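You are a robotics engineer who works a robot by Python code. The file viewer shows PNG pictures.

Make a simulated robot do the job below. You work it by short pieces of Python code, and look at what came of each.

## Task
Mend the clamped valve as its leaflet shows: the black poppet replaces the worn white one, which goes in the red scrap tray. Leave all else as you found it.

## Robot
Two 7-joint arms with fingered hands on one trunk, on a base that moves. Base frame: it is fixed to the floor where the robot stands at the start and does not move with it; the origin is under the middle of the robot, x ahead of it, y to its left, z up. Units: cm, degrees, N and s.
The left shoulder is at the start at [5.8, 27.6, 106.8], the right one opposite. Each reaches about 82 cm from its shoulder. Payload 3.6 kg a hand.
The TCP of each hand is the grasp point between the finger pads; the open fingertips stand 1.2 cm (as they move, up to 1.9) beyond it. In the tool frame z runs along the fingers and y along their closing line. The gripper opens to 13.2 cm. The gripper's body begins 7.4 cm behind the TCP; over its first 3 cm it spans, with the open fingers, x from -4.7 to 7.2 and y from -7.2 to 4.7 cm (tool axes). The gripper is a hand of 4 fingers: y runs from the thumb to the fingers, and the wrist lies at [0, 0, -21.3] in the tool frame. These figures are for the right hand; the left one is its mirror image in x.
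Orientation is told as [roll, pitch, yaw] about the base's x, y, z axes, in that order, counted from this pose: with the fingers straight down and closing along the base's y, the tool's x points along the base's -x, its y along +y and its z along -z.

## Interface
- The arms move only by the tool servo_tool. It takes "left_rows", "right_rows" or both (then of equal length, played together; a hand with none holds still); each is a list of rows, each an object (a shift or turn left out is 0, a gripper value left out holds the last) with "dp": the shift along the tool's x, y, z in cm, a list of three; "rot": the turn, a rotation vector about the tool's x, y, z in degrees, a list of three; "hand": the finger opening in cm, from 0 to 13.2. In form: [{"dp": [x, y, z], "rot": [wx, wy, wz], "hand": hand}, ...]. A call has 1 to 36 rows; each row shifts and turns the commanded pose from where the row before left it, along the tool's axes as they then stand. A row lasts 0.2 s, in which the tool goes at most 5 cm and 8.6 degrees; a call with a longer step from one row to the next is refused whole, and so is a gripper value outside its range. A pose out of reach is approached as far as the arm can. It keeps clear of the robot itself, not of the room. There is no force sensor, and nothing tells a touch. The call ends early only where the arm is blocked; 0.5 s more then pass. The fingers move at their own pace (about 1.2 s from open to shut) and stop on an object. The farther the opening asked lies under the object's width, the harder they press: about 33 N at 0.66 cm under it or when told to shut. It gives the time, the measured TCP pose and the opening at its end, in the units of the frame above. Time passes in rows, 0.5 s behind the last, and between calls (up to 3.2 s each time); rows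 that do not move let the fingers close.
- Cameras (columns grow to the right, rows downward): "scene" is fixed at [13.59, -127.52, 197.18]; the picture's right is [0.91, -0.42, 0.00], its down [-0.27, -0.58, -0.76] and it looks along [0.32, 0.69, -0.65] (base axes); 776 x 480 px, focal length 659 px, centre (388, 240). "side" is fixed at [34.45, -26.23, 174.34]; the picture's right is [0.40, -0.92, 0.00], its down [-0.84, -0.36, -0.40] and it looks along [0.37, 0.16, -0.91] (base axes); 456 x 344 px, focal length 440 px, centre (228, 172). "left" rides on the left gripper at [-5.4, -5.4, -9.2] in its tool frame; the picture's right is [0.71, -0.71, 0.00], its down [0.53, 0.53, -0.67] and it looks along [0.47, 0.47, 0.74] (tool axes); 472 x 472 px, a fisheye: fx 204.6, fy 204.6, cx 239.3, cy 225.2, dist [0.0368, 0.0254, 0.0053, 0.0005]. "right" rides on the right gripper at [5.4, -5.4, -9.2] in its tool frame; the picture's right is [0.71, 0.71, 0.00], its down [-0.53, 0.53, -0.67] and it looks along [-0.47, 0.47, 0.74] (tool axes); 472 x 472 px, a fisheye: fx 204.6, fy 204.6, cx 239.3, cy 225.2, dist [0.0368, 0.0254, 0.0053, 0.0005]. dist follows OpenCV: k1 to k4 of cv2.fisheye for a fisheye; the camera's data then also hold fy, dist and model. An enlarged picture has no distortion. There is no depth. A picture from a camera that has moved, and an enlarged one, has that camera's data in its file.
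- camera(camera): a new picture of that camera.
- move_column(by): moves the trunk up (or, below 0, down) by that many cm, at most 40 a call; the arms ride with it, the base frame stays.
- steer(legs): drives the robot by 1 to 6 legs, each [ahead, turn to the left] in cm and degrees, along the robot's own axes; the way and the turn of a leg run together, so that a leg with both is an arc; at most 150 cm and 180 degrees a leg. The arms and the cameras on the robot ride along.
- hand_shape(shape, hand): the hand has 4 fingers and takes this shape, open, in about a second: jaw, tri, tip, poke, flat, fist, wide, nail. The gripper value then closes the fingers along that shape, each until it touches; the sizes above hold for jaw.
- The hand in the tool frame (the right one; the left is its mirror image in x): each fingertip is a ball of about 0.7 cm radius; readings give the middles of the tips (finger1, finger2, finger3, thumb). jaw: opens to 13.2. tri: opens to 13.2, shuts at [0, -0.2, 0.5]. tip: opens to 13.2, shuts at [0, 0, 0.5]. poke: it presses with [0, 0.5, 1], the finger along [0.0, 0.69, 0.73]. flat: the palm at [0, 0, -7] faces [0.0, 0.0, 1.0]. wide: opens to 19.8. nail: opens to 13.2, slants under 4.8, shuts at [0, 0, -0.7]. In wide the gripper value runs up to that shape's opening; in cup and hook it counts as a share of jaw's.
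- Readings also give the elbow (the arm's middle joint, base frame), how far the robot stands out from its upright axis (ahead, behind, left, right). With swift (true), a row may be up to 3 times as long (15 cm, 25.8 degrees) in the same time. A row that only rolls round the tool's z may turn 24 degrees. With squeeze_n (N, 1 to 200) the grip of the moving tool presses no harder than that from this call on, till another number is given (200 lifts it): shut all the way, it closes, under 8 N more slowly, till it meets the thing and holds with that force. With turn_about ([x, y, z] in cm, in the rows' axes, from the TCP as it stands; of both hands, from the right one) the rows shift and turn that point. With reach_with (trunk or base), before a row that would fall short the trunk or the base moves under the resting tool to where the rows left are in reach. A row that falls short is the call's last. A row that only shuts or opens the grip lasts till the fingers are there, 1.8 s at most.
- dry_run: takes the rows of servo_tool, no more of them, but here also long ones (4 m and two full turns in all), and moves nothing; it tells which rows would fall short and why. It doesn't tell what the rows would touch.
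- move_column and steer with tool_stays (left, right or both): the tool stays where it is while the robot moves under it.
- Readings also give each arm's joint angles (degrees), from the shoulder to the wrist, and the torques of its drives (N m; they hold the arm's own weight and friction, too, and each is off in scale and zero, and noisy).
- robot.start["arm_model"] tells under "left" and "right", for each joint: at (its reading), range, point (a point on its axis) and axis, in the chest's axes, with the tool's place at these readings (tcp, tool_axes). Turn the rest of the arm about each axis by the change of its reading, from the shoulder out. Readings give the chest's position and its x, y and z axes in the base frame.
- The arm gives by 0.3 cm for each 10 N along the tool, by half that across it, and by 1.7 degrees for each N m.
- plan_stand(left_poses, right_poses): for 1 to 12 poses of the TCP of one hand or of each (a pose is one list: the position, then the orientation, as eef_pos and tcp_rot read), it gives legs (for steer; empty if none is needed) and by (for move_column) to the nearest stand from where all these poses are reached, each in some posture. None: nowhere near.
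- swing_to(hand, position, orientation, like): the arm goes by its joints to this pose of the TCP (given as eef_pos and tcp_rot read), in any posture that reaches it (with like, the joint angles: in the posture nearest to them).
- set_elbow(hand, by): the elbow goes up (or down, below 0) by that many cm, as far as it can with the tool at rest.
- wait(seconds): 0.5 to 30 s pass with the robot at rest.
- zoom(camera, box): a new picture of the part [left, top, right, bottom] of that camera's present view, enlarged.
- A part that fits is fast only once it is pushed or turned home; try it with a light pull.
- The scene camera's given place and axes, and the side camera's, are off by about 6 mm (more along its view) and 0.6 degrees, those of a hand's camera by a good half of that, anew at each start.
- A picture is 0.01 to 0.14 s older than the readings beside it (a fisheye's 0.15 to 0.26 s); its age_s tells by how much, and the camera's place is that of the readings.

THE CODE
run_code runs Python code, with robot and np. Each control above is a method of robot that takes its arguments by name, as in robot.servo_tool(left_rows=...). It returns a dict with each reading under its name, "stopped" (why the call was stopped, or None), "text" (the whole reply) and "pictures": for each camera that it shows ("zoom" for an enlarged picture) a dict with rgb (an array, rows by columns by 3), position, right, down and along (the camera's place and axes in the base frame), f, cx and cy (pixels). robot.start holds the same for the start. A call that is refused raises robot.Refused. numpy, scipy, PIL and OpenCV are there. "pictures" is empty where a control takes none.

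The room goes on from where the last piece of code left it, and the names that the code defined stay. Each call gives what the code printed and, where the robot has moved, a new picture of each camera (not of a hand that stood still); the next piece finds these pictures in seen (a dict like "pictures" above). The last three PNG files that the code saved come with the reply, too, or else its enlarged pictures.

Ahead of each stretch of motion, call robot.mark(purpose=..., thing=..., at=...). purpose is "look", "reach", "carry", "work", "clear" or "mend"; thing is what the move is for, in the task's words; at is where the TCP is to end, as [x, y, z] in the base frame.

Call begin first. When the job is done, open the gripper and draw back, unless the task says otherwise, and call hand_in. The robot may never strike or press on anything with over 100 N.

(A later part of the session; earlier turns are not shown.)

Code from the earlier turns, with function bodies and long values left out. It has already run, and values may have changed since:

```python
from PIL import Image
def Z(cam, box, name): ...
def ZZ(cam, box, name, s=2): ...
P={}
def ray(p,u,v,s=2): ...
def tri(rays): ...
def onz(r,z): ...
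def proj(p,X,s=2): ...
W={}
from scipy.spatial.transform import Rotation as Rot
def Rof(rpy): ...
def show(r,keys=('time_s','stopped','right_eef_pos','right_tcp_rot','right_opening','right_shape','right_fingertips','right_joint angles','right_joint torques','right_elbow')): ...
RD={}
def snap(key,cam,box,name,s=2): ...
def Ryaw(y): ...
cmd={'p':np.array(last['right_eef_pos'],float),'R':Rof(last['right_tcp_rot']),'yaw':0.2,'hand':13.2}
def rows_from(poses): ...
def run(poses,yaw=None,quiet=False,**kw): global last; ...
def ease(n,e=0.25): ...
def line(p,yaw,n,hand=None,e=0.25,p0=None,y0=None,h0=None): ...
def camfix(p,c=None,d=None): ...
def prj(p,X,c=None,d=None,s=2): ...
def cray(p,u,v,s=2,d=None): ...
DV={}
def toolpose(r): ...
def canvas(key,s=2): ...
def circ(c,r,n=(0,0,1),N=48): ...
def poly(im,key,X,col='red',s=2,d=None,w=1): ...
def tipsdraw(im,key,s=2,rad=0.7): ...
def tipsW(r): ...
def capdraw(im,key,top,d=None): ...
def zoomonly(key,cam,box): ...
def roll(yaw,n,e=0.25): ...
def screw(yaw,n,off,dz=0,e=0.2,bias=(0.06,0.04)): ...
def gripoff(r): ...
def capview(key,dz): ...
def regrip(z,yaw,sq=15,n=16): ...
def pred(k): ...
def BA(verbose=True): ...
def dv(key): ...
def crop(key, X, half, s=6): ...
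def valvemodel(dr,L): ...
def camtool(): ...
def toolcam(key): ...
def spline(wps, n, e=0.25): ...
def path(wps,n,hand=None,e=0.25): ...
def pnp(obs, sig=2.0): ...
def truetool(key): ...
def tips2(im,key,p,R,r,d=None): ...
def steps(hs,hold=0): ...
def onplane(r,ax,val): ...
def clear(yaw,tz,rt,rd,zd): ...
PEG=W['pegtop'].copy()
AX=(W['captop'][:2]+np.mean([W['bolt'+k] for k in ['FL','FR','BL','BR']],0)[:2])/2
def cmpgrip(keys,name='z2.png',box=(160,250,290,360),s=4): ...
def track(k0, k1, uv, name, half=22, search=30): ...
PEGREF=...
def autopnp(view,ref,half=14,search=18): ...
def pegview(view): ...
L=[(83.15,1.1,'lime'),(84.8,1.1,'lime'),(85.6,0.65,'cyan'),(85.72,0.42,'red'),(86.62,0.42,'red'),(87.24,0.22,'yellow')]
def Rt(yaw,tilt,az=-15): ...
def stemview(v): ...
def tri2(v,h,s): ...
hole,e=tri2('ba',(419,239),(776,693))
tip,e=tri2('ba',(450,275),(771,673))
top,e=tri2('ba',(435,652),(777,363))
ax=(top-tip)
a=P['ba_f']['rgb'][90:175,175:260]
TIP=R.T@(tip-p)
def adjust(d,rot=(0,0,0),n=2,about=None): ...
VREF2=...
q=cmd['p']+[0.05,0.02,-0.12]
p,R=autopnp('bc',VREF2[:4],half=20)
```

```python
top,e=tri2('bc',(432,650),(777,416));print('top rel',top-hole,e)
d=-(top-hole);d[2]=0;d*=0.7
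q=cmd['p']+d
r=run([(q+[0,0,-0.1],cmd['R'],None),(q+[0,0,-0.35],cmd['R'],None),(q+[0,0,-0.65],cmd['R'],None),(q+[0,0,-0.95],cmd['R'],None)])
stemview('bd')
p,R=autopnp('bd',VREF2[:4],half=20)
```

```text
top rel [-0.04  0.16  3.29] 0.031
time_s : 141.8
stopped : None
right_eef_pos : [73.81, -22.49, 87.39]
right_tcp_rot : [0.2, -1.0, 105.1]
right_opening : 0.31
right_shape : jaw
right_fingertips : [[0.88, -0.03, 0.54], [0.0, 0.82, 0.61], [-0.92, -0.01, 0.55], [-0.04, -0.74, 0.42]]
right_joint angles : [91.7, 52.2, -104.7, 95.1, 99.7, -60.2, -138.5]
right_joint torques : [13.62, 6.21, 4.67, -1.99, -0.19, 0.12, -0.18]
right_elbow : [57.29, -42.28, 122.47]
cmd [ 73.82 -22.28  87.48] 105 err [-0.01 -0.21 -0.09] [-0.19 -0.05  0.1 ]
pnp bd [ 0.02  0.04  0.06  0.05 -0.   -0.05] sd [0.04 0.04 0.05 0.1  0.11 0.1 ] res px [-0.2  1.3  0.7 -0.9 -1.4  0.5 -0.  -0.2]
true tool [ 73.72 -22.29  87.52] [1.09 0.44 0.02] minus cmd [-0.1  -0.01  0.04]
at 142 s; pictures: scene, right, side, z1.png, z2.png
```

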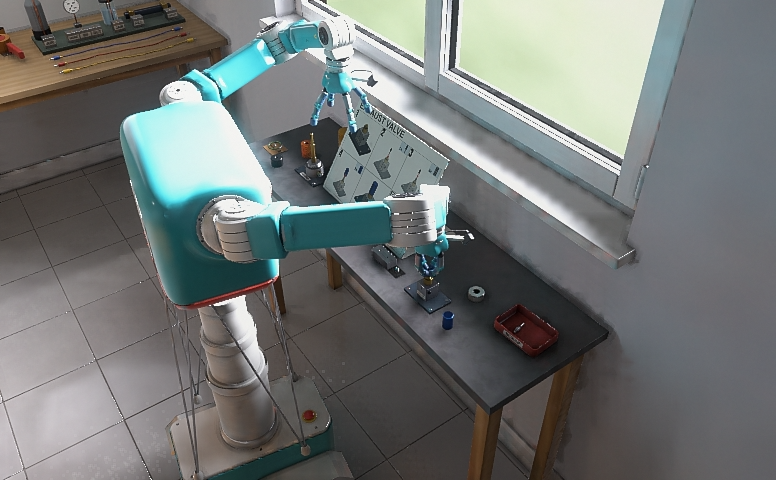

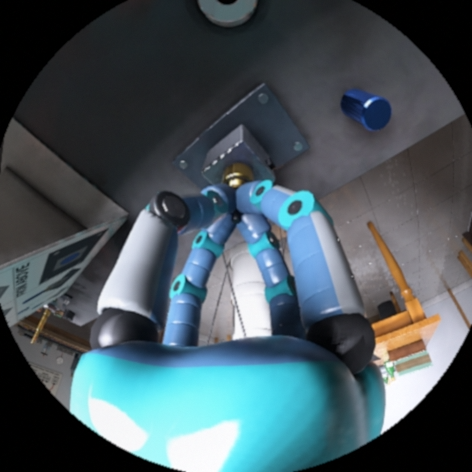

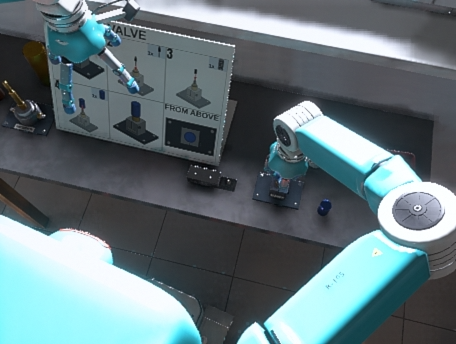

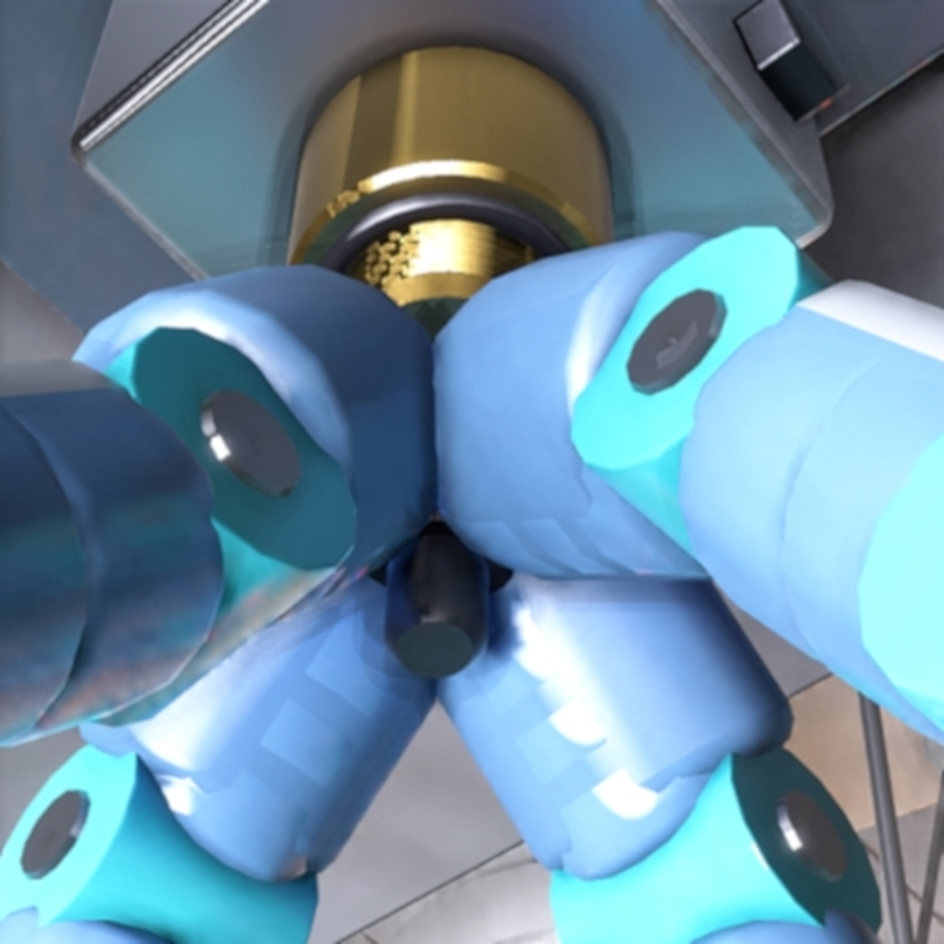

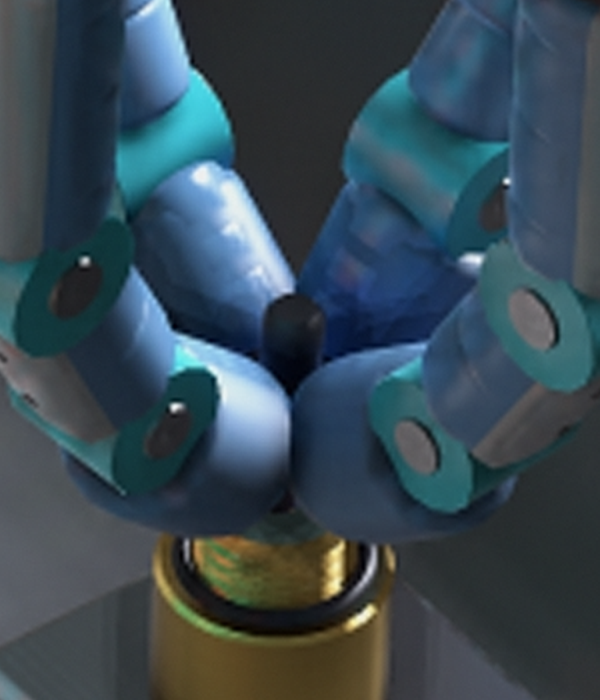

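```python
q=cmd['p']+[-0.06,0.03,0]
r=run([(q+[0,0,-0.3],cmd['R'],None),(q+[0,0,-0.55],cmd['R'],None),(q+[0,0,-0.75],cmd['R'],None),(q+[0,0,-0.9],cmd['R'],None)])
stemview('be')
p,R=autopnp('be',VREF2[:4],half=20)
```

```text
time_s : 142.9
stopped : None
right_eef_pos : [73.7, -22.22, 86.77]
right_tcp_rot : [-0.1, -1.1, 105.0]
right_opening : 0.31
right_shape : jaw
right_fingertips : [[0.88, -0.03, 0.54], [0.0, 0.82, 0.61], [-0.92, -0.01, 0.55], [-0.04, -0.74, 0.42]]
right_joint angles : [91.0, 51.7, -104.8, 94.7, 98.9, -59.6, -138.2]
right_joint torques : [11.75, 5.35, 3.45, -1.18, -0.07, 0.28, -0.16]
right_elbow : [57.66, -42.37, 122.15]
cmd [ 73.76 -22.25  86.58] 105 err [-0.06  0.03  0.19] [-0.01 -0.31 -0.  ]
pnp be [ 0.03  0.01  0.02  0.01 -0.02 -0.01] sd [0.03 0.03 0.04 0.1  0.11 0.1 ] res px [-0.   1.3  0.2 -0.  -0.8  0.   0.3 -1.3]
true tool [ 73.66 -22.28  86.7 ] [1.08 0.21 0.06] minus cmd [-0.09 -0.03  0.12]
at 143 s; pictures: scene, right, side, z1.png, z2.png
```

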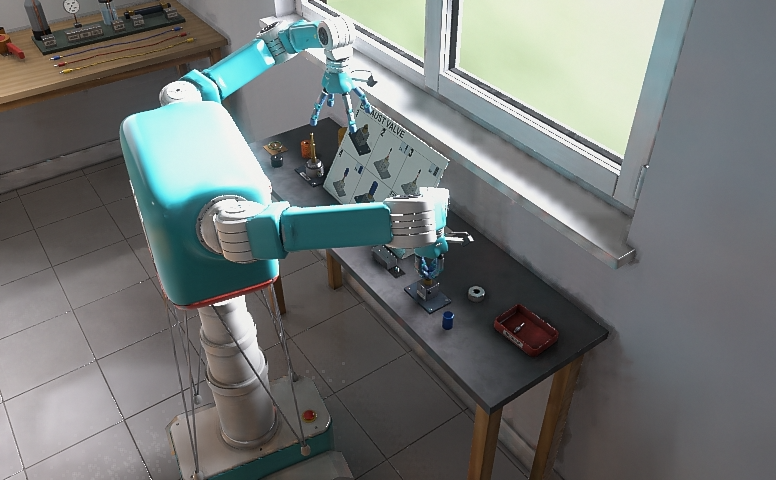

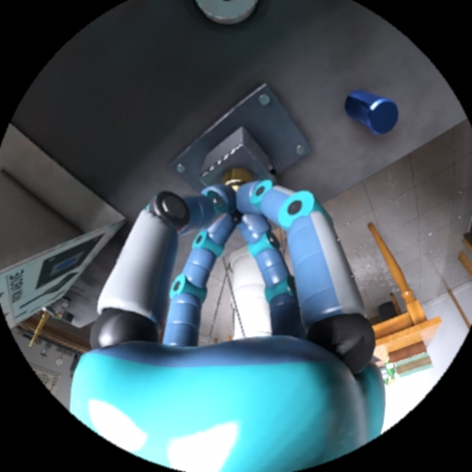

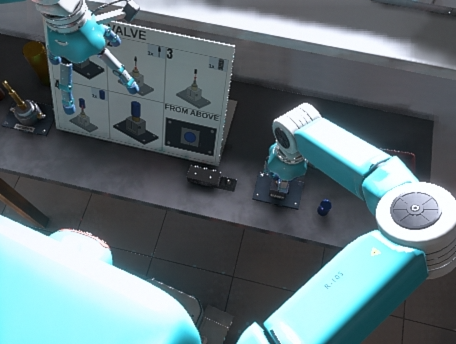

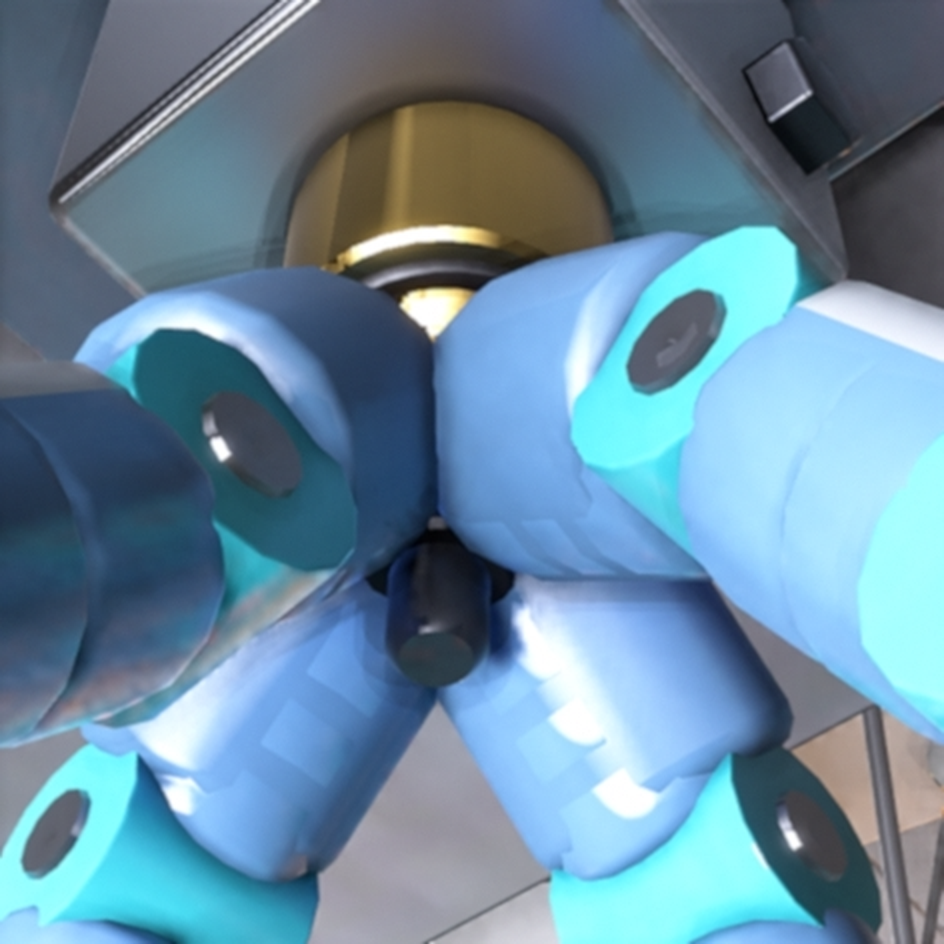

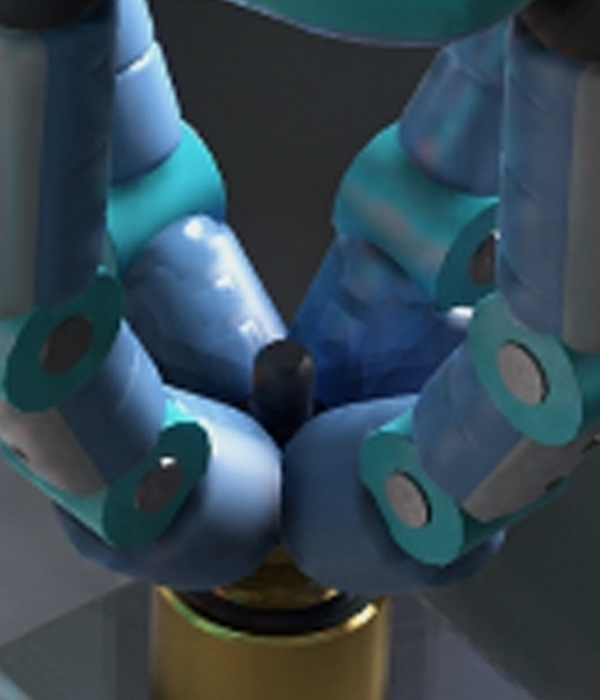

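```python
robot.mark(purpose='clear',thing='black poppet',at=[73.7,-22.25,89.5])
q=cmd['p']+[0,0,0.15]
r=run([(q,cmd['R'],1.4),(q,cmd['R'],1.4),(q,cmd['R'],1.4)],quiet=True,squeeze_n=200);print(r['right_opening'],r['right_fingertips'])
zoomonly('bf_f','right',[195,160,285,250]);canvas('bf_f').save('z1.png')
t=np.array(r['right_fingertips']);rr=np.hypot(t[:,0],t[:,1])
if rr.min()>1.2:
    R1=cmd['R'].copy();p0=cmd['p'].copy()
    r=run([(p0+[0,0,0.5],R1,None),(p0+[0,0,1.4],R1,None),(p0+[0,0,2.3],Ryaw(105),None),(p0+[0,0,2.9],Ryaw(105),None)])
    zoomonly('bg_s6','scene',[408,255,448,290]);im,dr=crop('bg_s6',np.r_[AX,85.8],100,4);valvemodel(dr,L[2:]);im.save('z2.png')
    zoomonly('bg_f','right',[195,140,285,230]);canvas('bg_f').save('z3.png')
```

```text
1.3 [[1.36, 0.0, 0.47], [0.01, 1.48, 0.54], [-1.34, 0.0, 0.5], [0.0, -1.27, 0.44]]
time_s : 145.1
stopped : None
right_eef_pos : [73.63, -22.32, 89.59]
right_tcp_rot : [0.0, 0.2, 105.0]
right_opening : 1.33
right_shape : jaw
right_fingertips : [[1.36, 0.0, 0.47], [0.02, 1.39, 0.52], [-1.34, 0.0, 0.5], [0.0, -1.27, 0.44]]
right_joint angles : [93.9, 53.1, -103.7, 96.6, 99.8, -63.1, -137.2]
right_joint torques : [13.53, 6.24, 5.06, -2.35, 0.03, 0.06, -0.22]
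right_elbow : [57.2, -42.49, 123.79]
cmd [ 73.76 -22.25  89.63] 105 err [-0.13 -0.07 -0.04] [-0.19 -0.05  0.  ]
at 145 s; pictures: scene, right, side, z1.png, z2.png, z3.png
```

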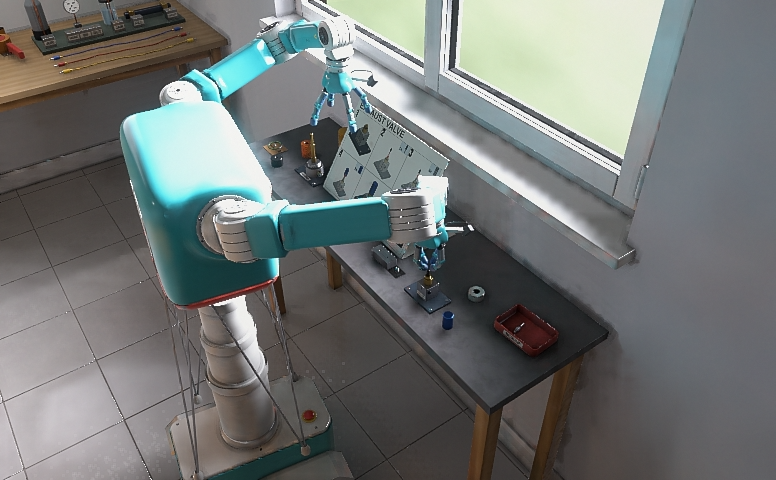

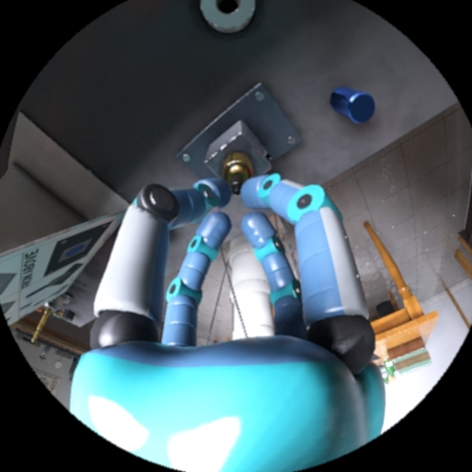

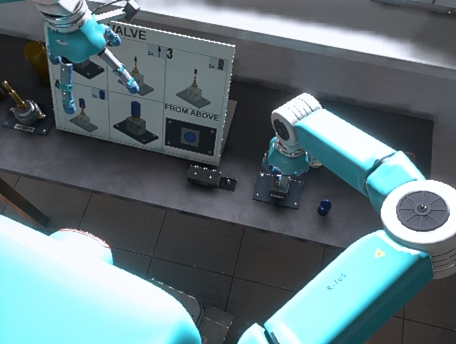

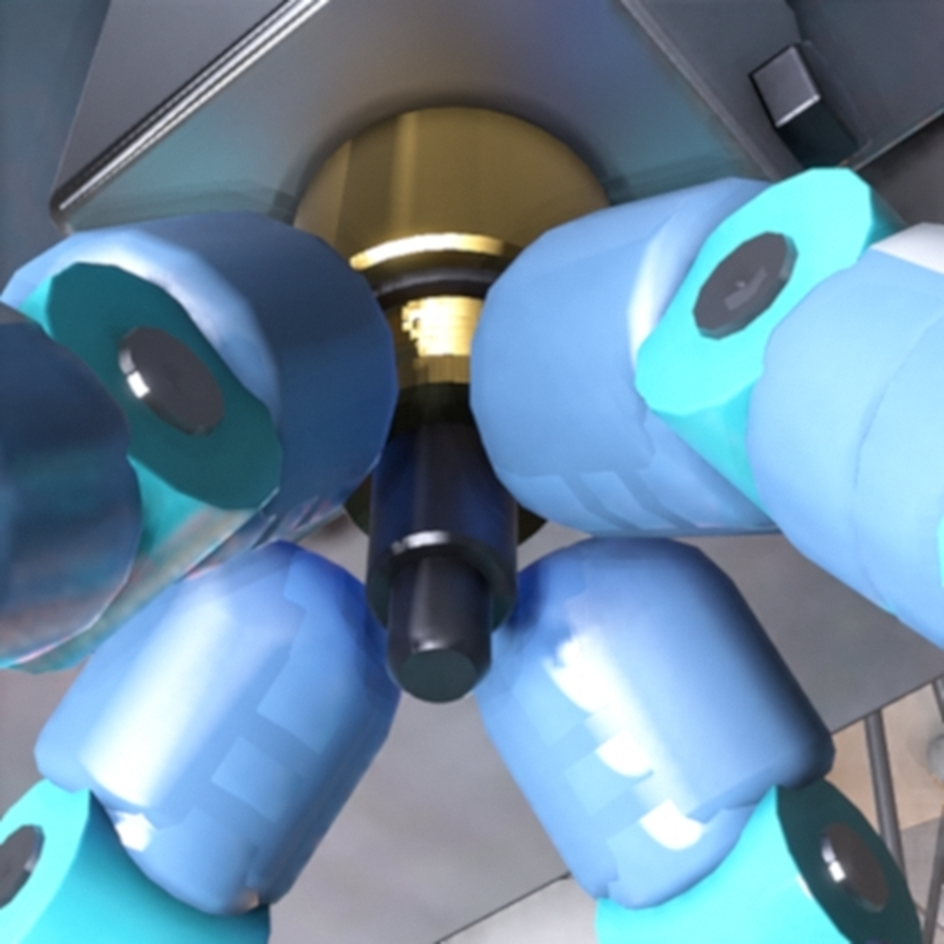

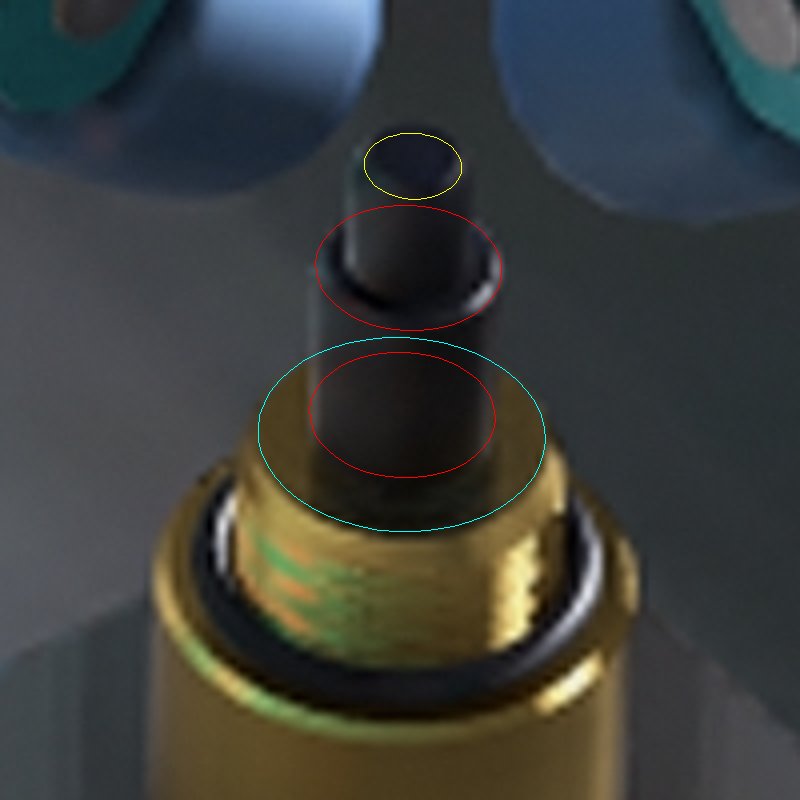

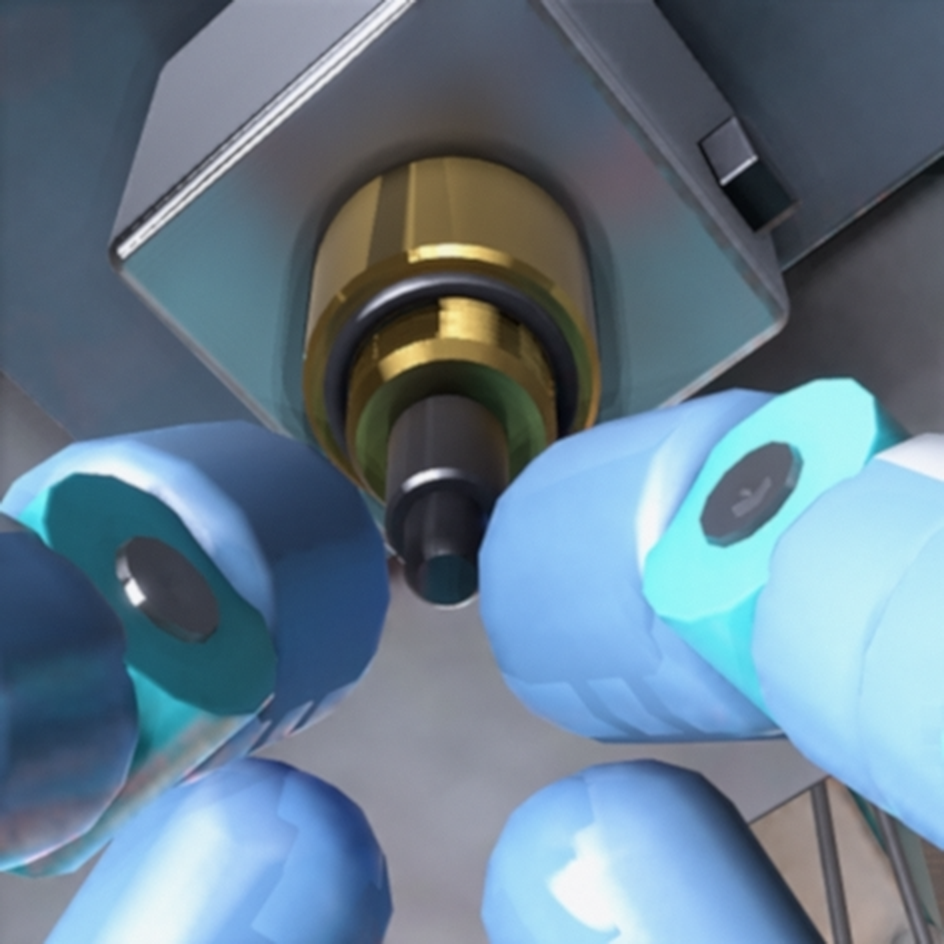

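```python
for c in ['scene','side','right']:
    p=robot.camera(camera=c)['pictures'][c]
    Image.fromarray(p['rgb']).resize((p['rgb'].shape[1]*2,p['rgb'].shape[0]*2),Image.BICUBIC).save(c+'.png')
print(PEGREF); print(VREF2); print({k:np.round(v,2) for k,v in W.items()})
```

```text
[('an_f', 'hpBR', 738, 167), ('an_l', 'hBL', 155, 451), ('an_l', 'hFL', 387, 758), ('an_l', 'hole', 531, 620), ('an_r', 'boltBL', 186, 431), ('an_r', 'boltBR', 772, 429), ('an_r', 'plateBR', 873, 368)]
[('ba_v', 'boltFR', 735, 413), ('ba_v', 'boltBR', 558, 130), ('ba_v', 'boltBL', 153, 520), ('ba_v', 'plateFR', 799, 417), ('ba_f', 'bore', 419, 239)]
{'captop': array([ 73.66, -22.24,  88.98]), 'boltFR': array([ 71.9 , -27.22,  79.12]), 'boltBR': array([ 77.01, -26.33,  79.13]), 'blockFR': array([ 72.96, -24.2 ,  80.46]), 'blockBR': array([ 76.66, -23.52,  80.54]), 'blockFL': array([ 72.24, -20.32,  80.39]), 'plateBR': array([ 77.98, -27.  ,  78.91]), 'plateFR': array([ 71.26, -28.19,  78.95]), 'hole': array([69.3 , -3.21, 80.73]), 'poptop': array([69.95, -6.64, 82.35]), 'pegtop': array([ 70.67, -10.89,  79.21]), 'hBL': array([70.55, -1.01, 80.73]), 'hFL': array([67.46, -1.55, 80.73]), 'hBR': array([71.82, -8.33, 80.73]), 'hFR': array([68.74, -8.88, 80.76]), 'hpBR': array([ 72.51, -12.28,  78.41]), 'hpFR': array([ 69.4 , -12.85,  78.43]), 'leafcorner': array([74.94, -5.99, 75.21]), 'boltBL': array([ 75.42, -17.28,  79.12]), 'boltFL': array([ 70.31, -18.16,  79.09]), 'plateBL': array([ 76.1 , -16.33,  78.86]), 'plateFL': array([ 69.34, -17.48,  78.87]), 'ring': array([ 84.79, -27.76,  80.17]), 'bore': array([ 73.66, -22.24,  85.61])}
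at 145 s; pictures: scene.png, side.png, right.png
```

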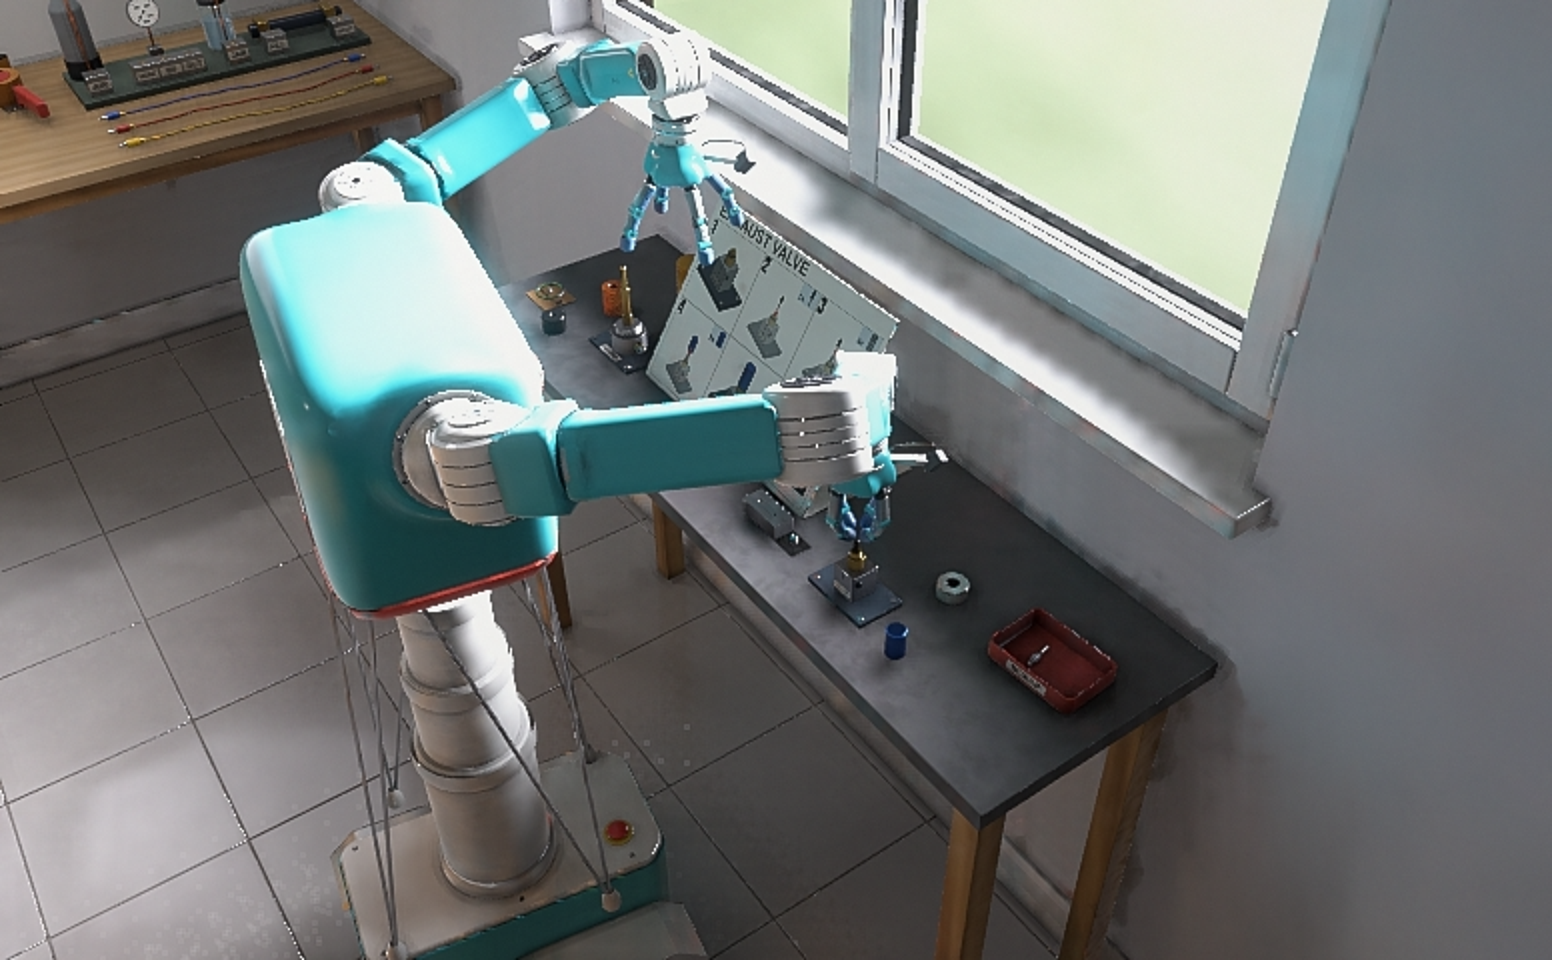

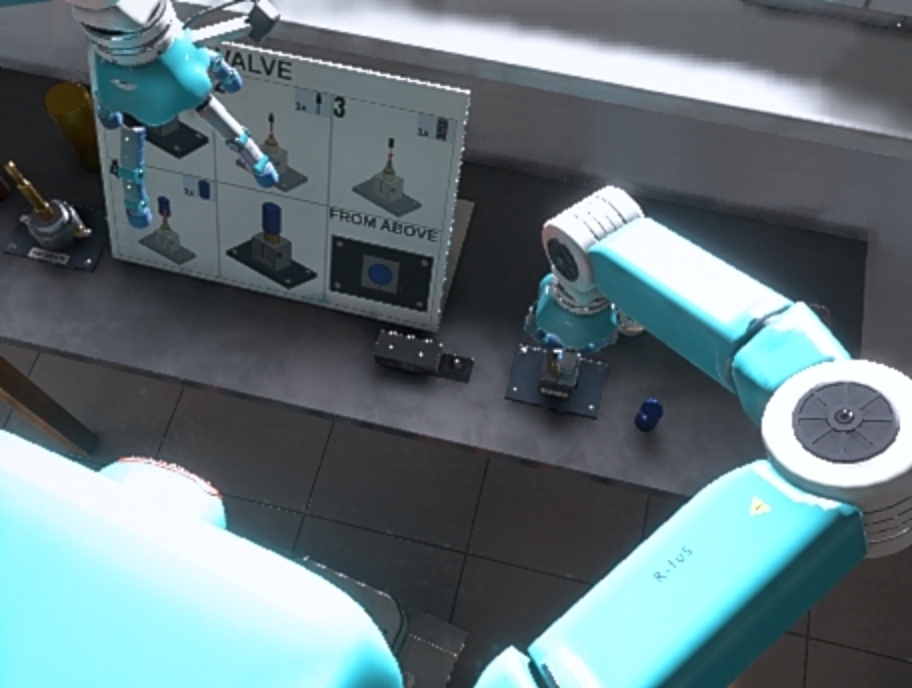

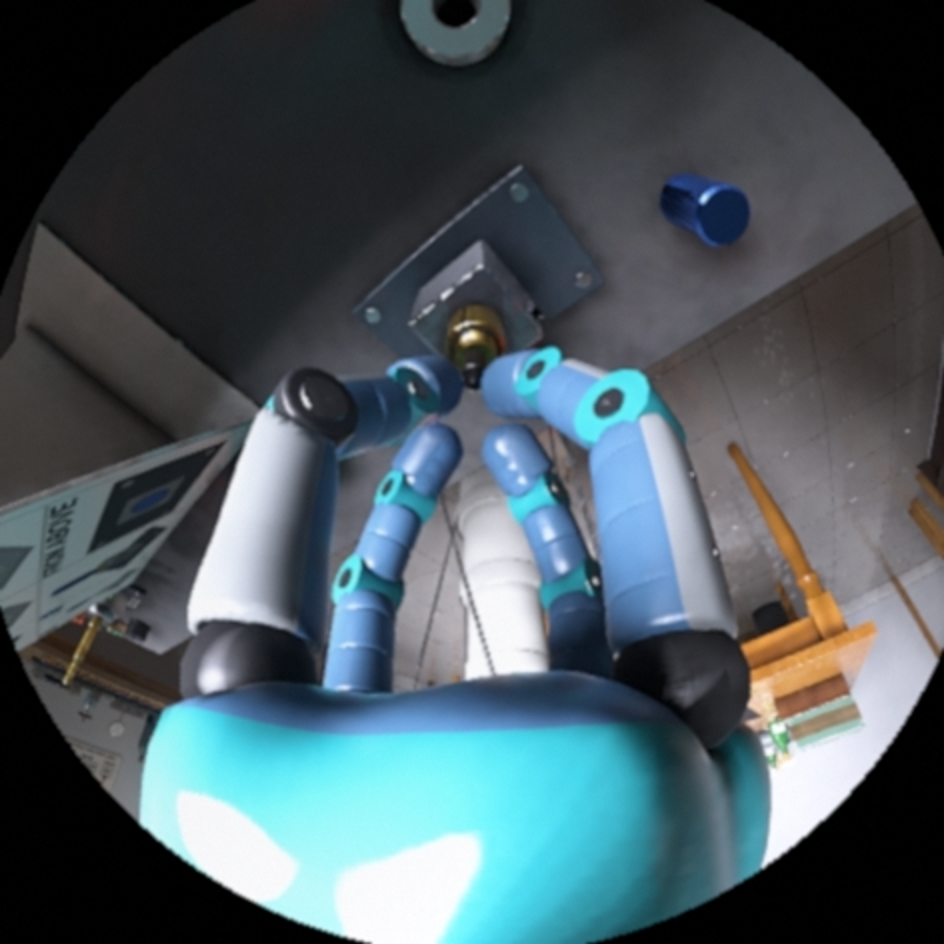

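```python
zoomonly('bh_sc','scene',[380,255,415,285]); canvas('bh_sc').save('z1.png')
k='bh_sc'
im=canvas(k)
for z in (78.42,80.12): poly(im,k,circ([PEG[0],PEG[1],z],0.4),'lime')
im.save('z2.png')
ps=path([[72.6,-17.5,89.0,122],[70.9,-11.6,85.6,142],[70.68,-10.84,82.6,145]],10)
for p,R,h in ps: print(p.round(2))
print(robot.dry_run(right_rows=rows_from(ps))['text'])
for k in ['am_f','an_f','ao_f','ap_f','aq_f','ar_f']: print(k,RD[k]['right_eef_pos'],RD[k]['right_tcp_rot'],DV.get(k.split('_')[0]))
```

```text
[ 73.62 -21.67  89.62]
[ 73.33 -20.43  89.52]
[ 72.94 -18.82  89.27]
[ 72.53 -17.23  88.94]
[ 72.05 -15.52  88.41]
[ 71.55 -13.8   87.6 ]
[ 71.12 -12.35  86.53]
[ 70.85 -11.41  85.19]
[ 70.72 -10.97  83.5 ]
[ 70.68 -10.84  82.6 ]
every row is in reach
right fingertips at the last pose, as now bent (base frame): [[71.7, -11.6, 81.9], [69.9, -12.0, 81.9], [69.5, -10.1, 81.8], [71.4, -9.8, 81.9]]
am_f [70.64, -10.93, 81.67] [0.0, 0.1, 144.5] [ 0.1  -0.01 -0.    0.01 -0.05 -0.08]
an_f [70.83, -10.87, 80.72] [-0.1, 0.2, 144.6] [ 0.07 -0.04 -0.03  0.02 -0.05 -0.09]
ao_f [70.91, -10.74, 81.04] [0.0, -0.1, 145.1] [ 0.   -0.11  0.03 -0.04 -0.01 -0.12]
ap_f [70.69, -10.97, 80.98] [-0.1, 0.0, 145.1] [-0.01  0.05 -0.03 -0.03 -0.05 -0.08]
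aq_f [70.71, -10.9, 80.42] [-0.1, 0.0, 145.1] [-0.01  0.01 -0.05 -0.05 -0.05 -0.14]
ar_f [70.79, -10.91, 80.34] [-0.1, -0.1, 145.1] [-0.01 -0.07 -0.13 -0.05 -0.05 -0.12]
at 145 s; pictures: scene, side, z1.png, z2.png
```

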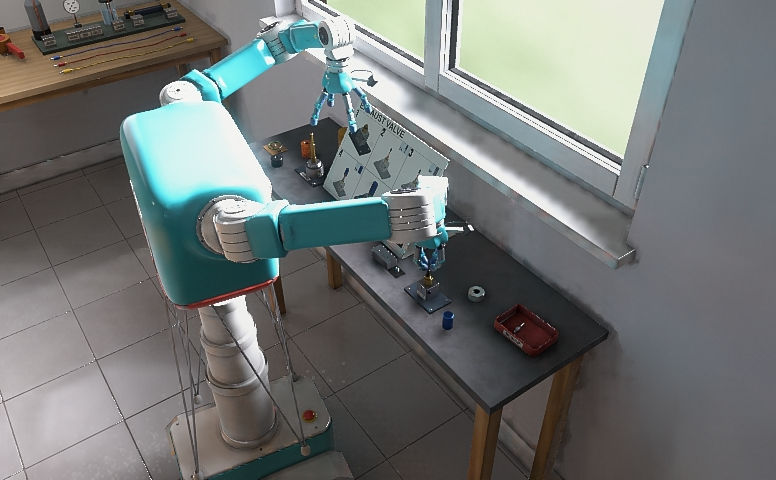

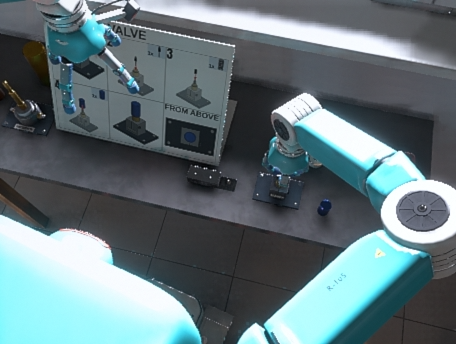

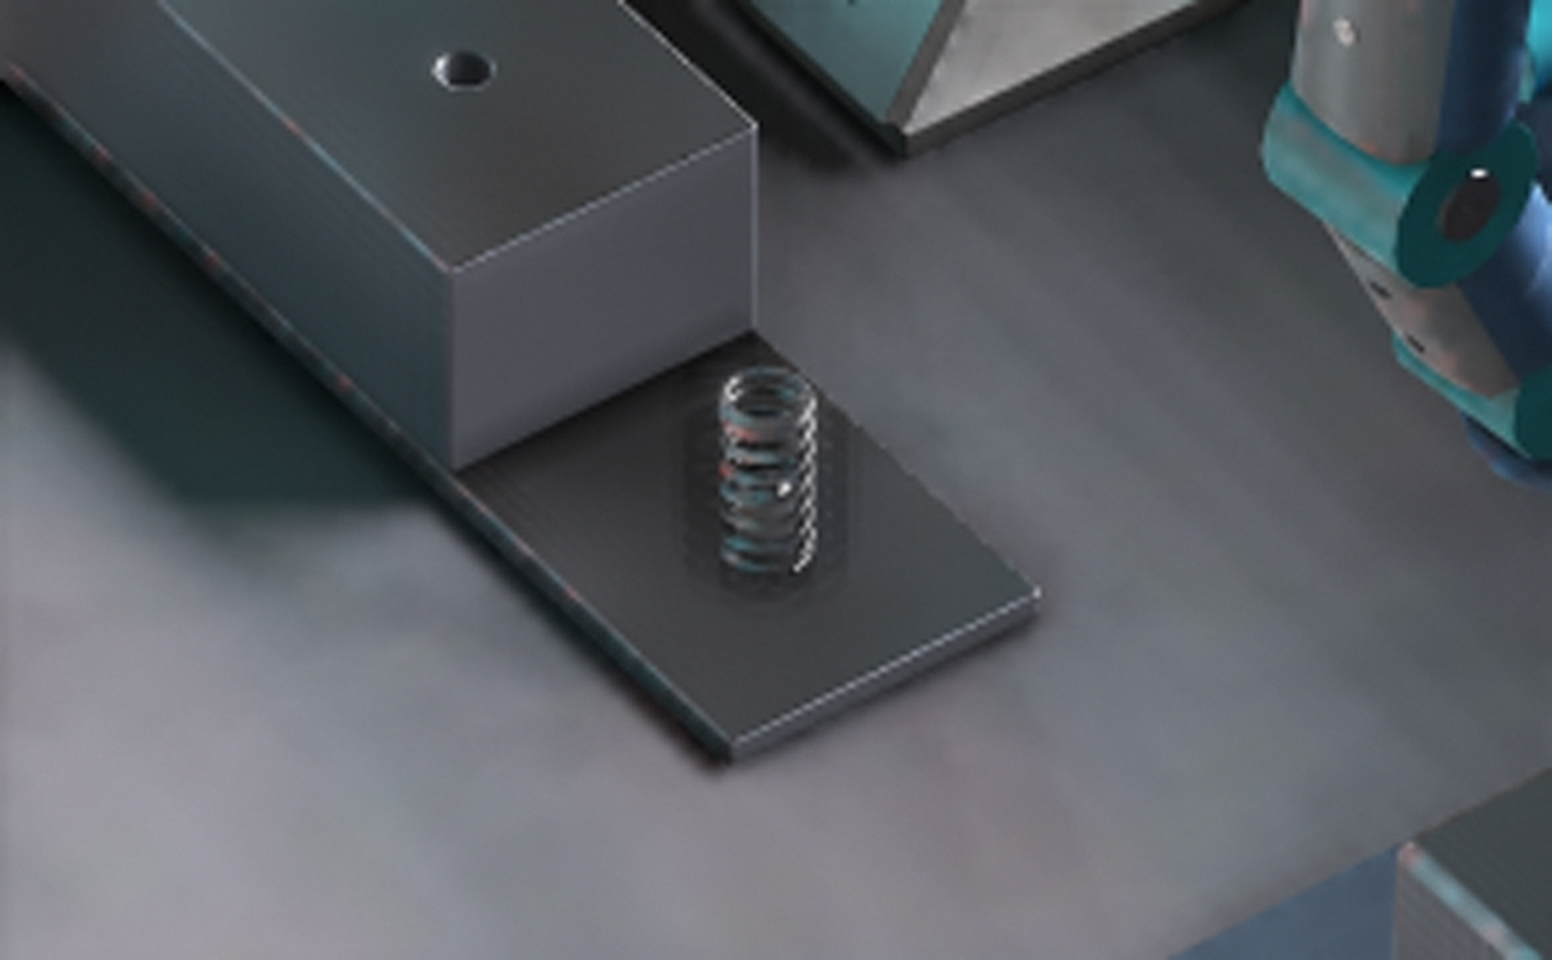

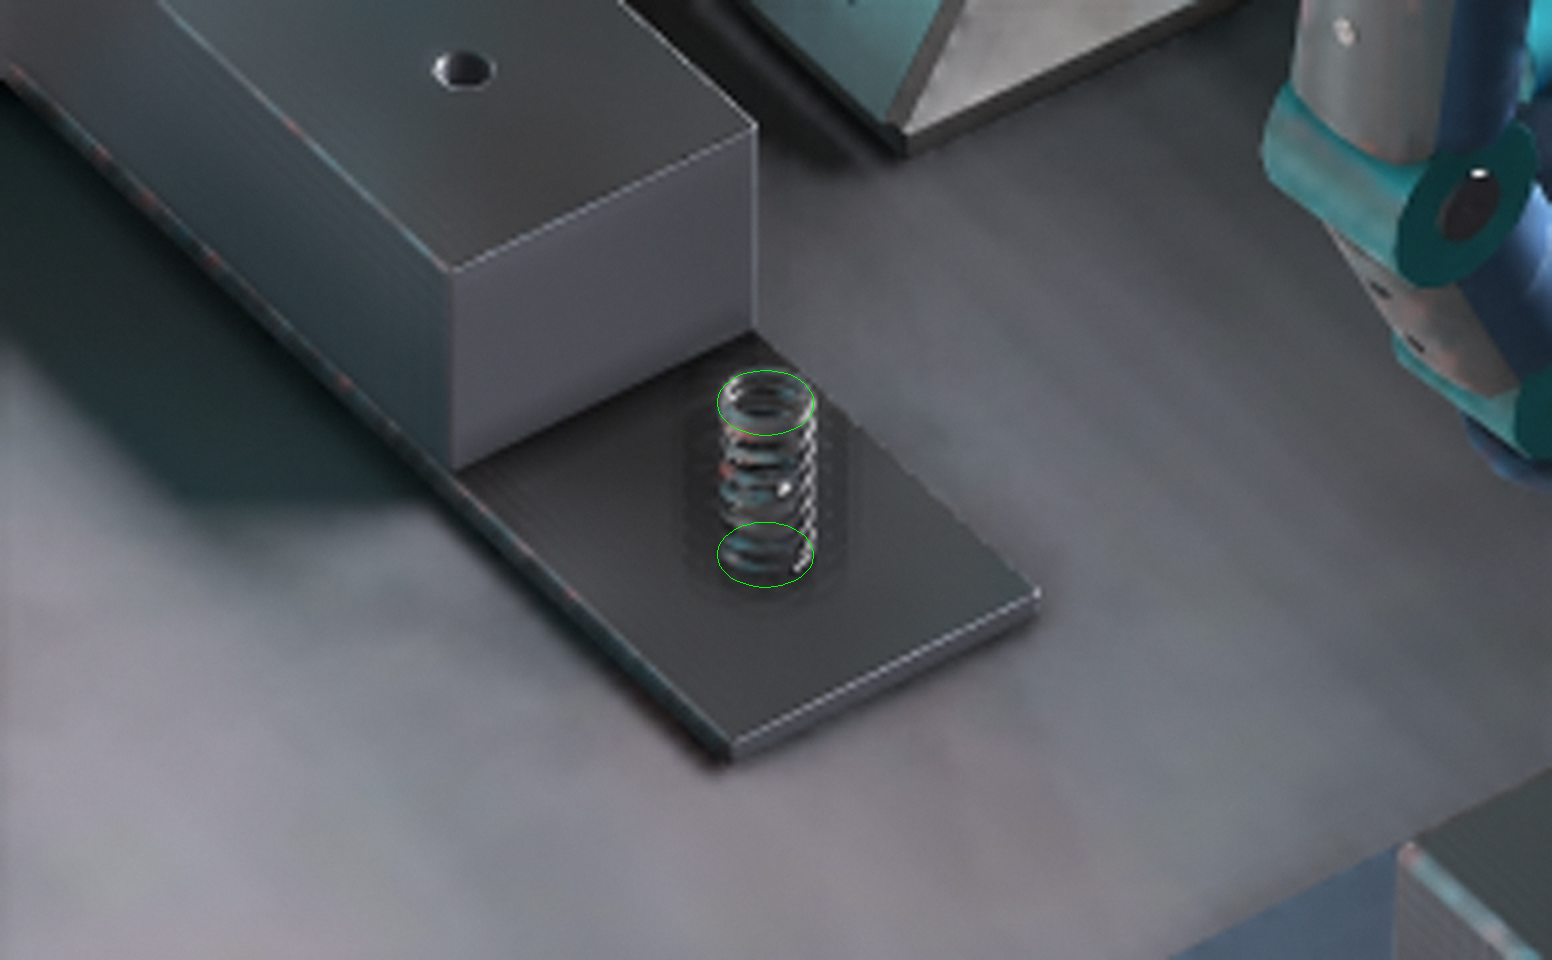

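```python
robot.mark(purpose='reach',thing='spring',at=[70.67,-10.89,80.3])
ps=path([[72.6,-17.5,89.0,122],[70.9,-11.6,85.6,142],[70.68,-10.86,81.7,145]],11)
r=run(ps,yaw=145)
p,R=pegview('bh')
canvas('bh_f').save('z1.png')
```

```text
time_s : 147.7
stopped : None
right_eef_pos : [70.73, -10.83, 81.58]
right_tcp_rot : [0.3, 0.2, 144.6]
right_opening : 1.33
right_shape : jaw
right_fingertips : [[1.36, 0.0, 0.47], [0.02, 1.39, 0.52], [-1.34, 0.0, 0.5], [0.0, -1.27, 0.44]]
right_joint angles : [89.9, 33.5, -104.5, 91.4, 92.7, -58.8, -160.3]
right_joint torques : [14.12, 6.55, 4.34, -0.7, -0.05, 0.13, -0.18]
right_elbow : [61.18, -33.64, 118.13]
cmd [ 70.68 -10.86  81.7 ] 145 err [ 0.05  0.03 -0.12] [-0.36  0.01 -0.4 ]
pnp bh [-0.05  0.02  0.01 -0.04 -0.02 -0.06] sd [0.02 0.02 0.01 0.06 0.1  0.04] res px [-0.6 -1.2 -0.3  0.5  1.  -0.9 -0.4  0.8  0.5  1.2  0.9  1.5 -0.5  0.2]
true tool [ 70.74 -10.8   81.51] [-0.34  0.04 -0.47] minus cmd [ 0.06  0.06 -0.19]
peg in tool [-0.02  0.1   2.31]
at 148 s; pictures: scene, right, side, z1.png
```

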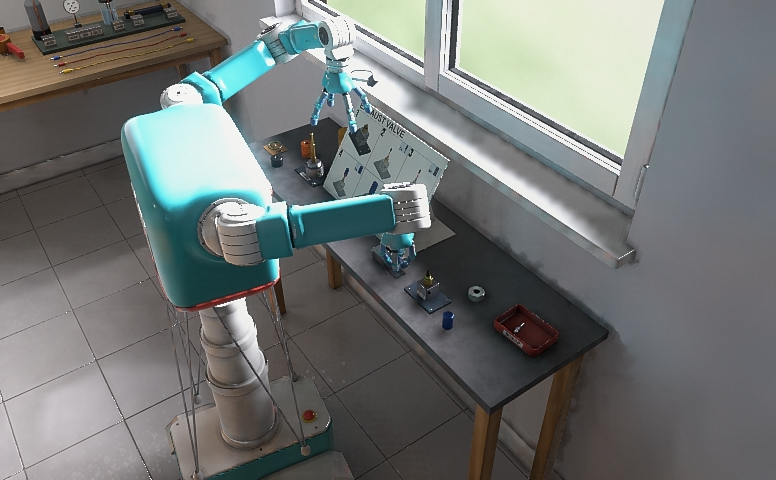

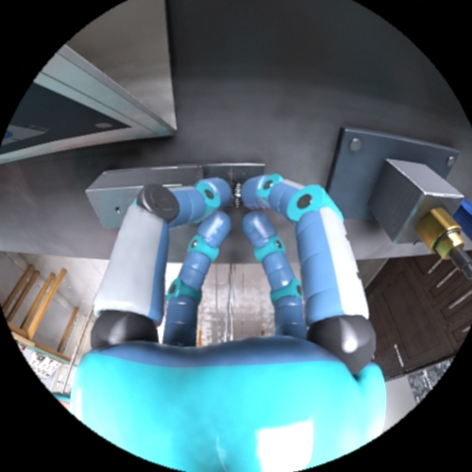

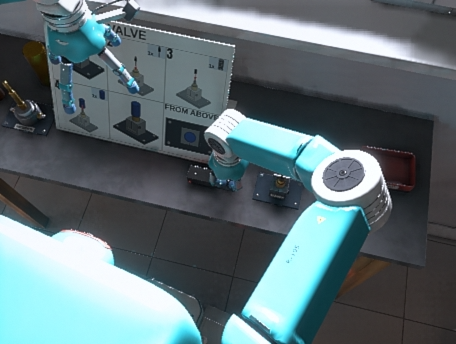

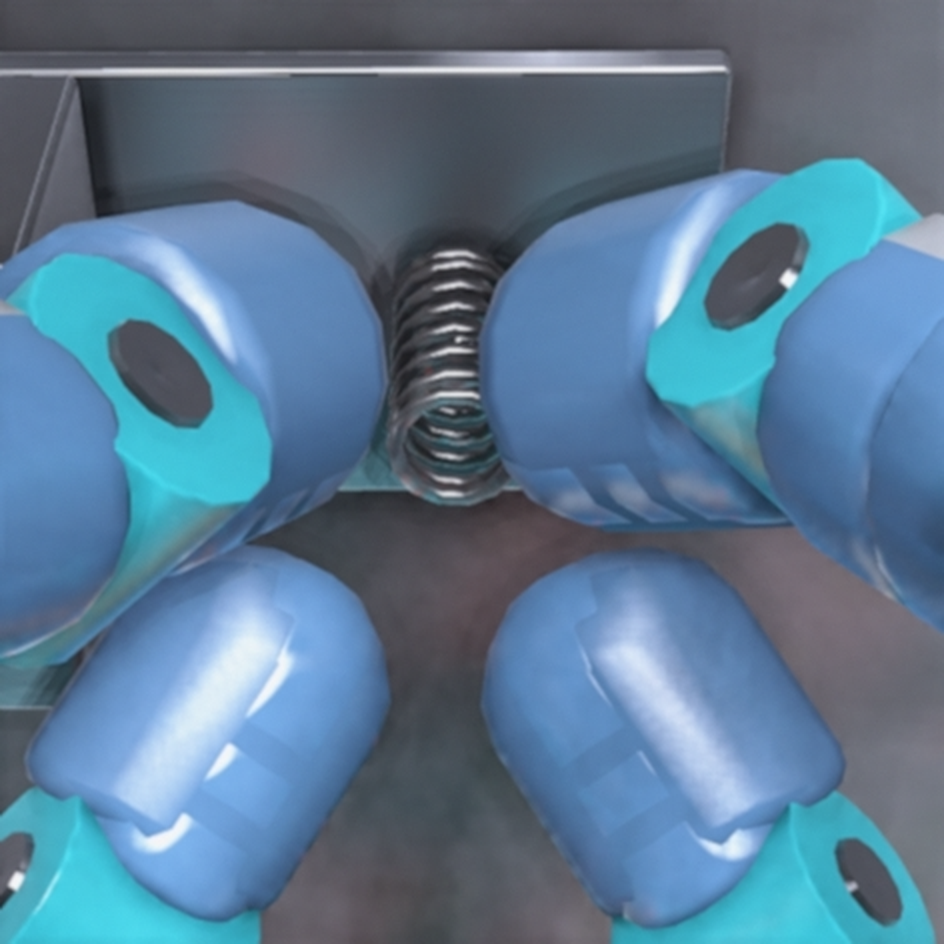

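```python
r=run(line([70.65,-10.95,80.42],145,4),yaw=145)
p,R=pegview('bi')
canvas('bi_f').save('z1.png')
```

```text
time_s : 149.0
stopped : None
right_eef_pos : [70.65, -10.94, 80.27]
right_tcp_rot : [0.3, 0.2, 144.6]
right_opening : 1.33
right_shape : jaw
right_fingertips : [[1.36, 0.0, 0.47], [0.02, 1.39, 0.52], [-1.35, 0.02, 0.51], [0.0, -1.27, 0.44]]
right_joint angles : [88.6, 32.9, -105.0, 90.6, 91.6, -58.0, -160.2]
right_joint torques : [13.45, 5.53, 4.75, -1.41, -0.06, 0.33, -0.18]
right_elbow : [61.17, -33.48, 117.14]
cmd [ 70.65 -10.95  80.42] 145 err [ 0.    0.01 -0.15] [-0.36  0.01 -0.4 ]
pnp bi [-0.04 -0.01 -0.    0.01 -0.01 -0.05] sd [0.02 0.02 0.01 0.06 0.1  0.04] res px [-0.1 -1.5 -0.8  0.   1.6  0.3 -0.4  0.4 -0.1  1.5  2.1  1.2 -1.8  0.2]
true tool [ 70.63 -11.02  80.31] [-0.36 -0.08 -0.51] minus cmd [-0.02 -0.07 -0.11]
peg in tool [-0.05 -0.14  1.1 ]
at 149 s; pictures: scene, right, side, z1.png
```

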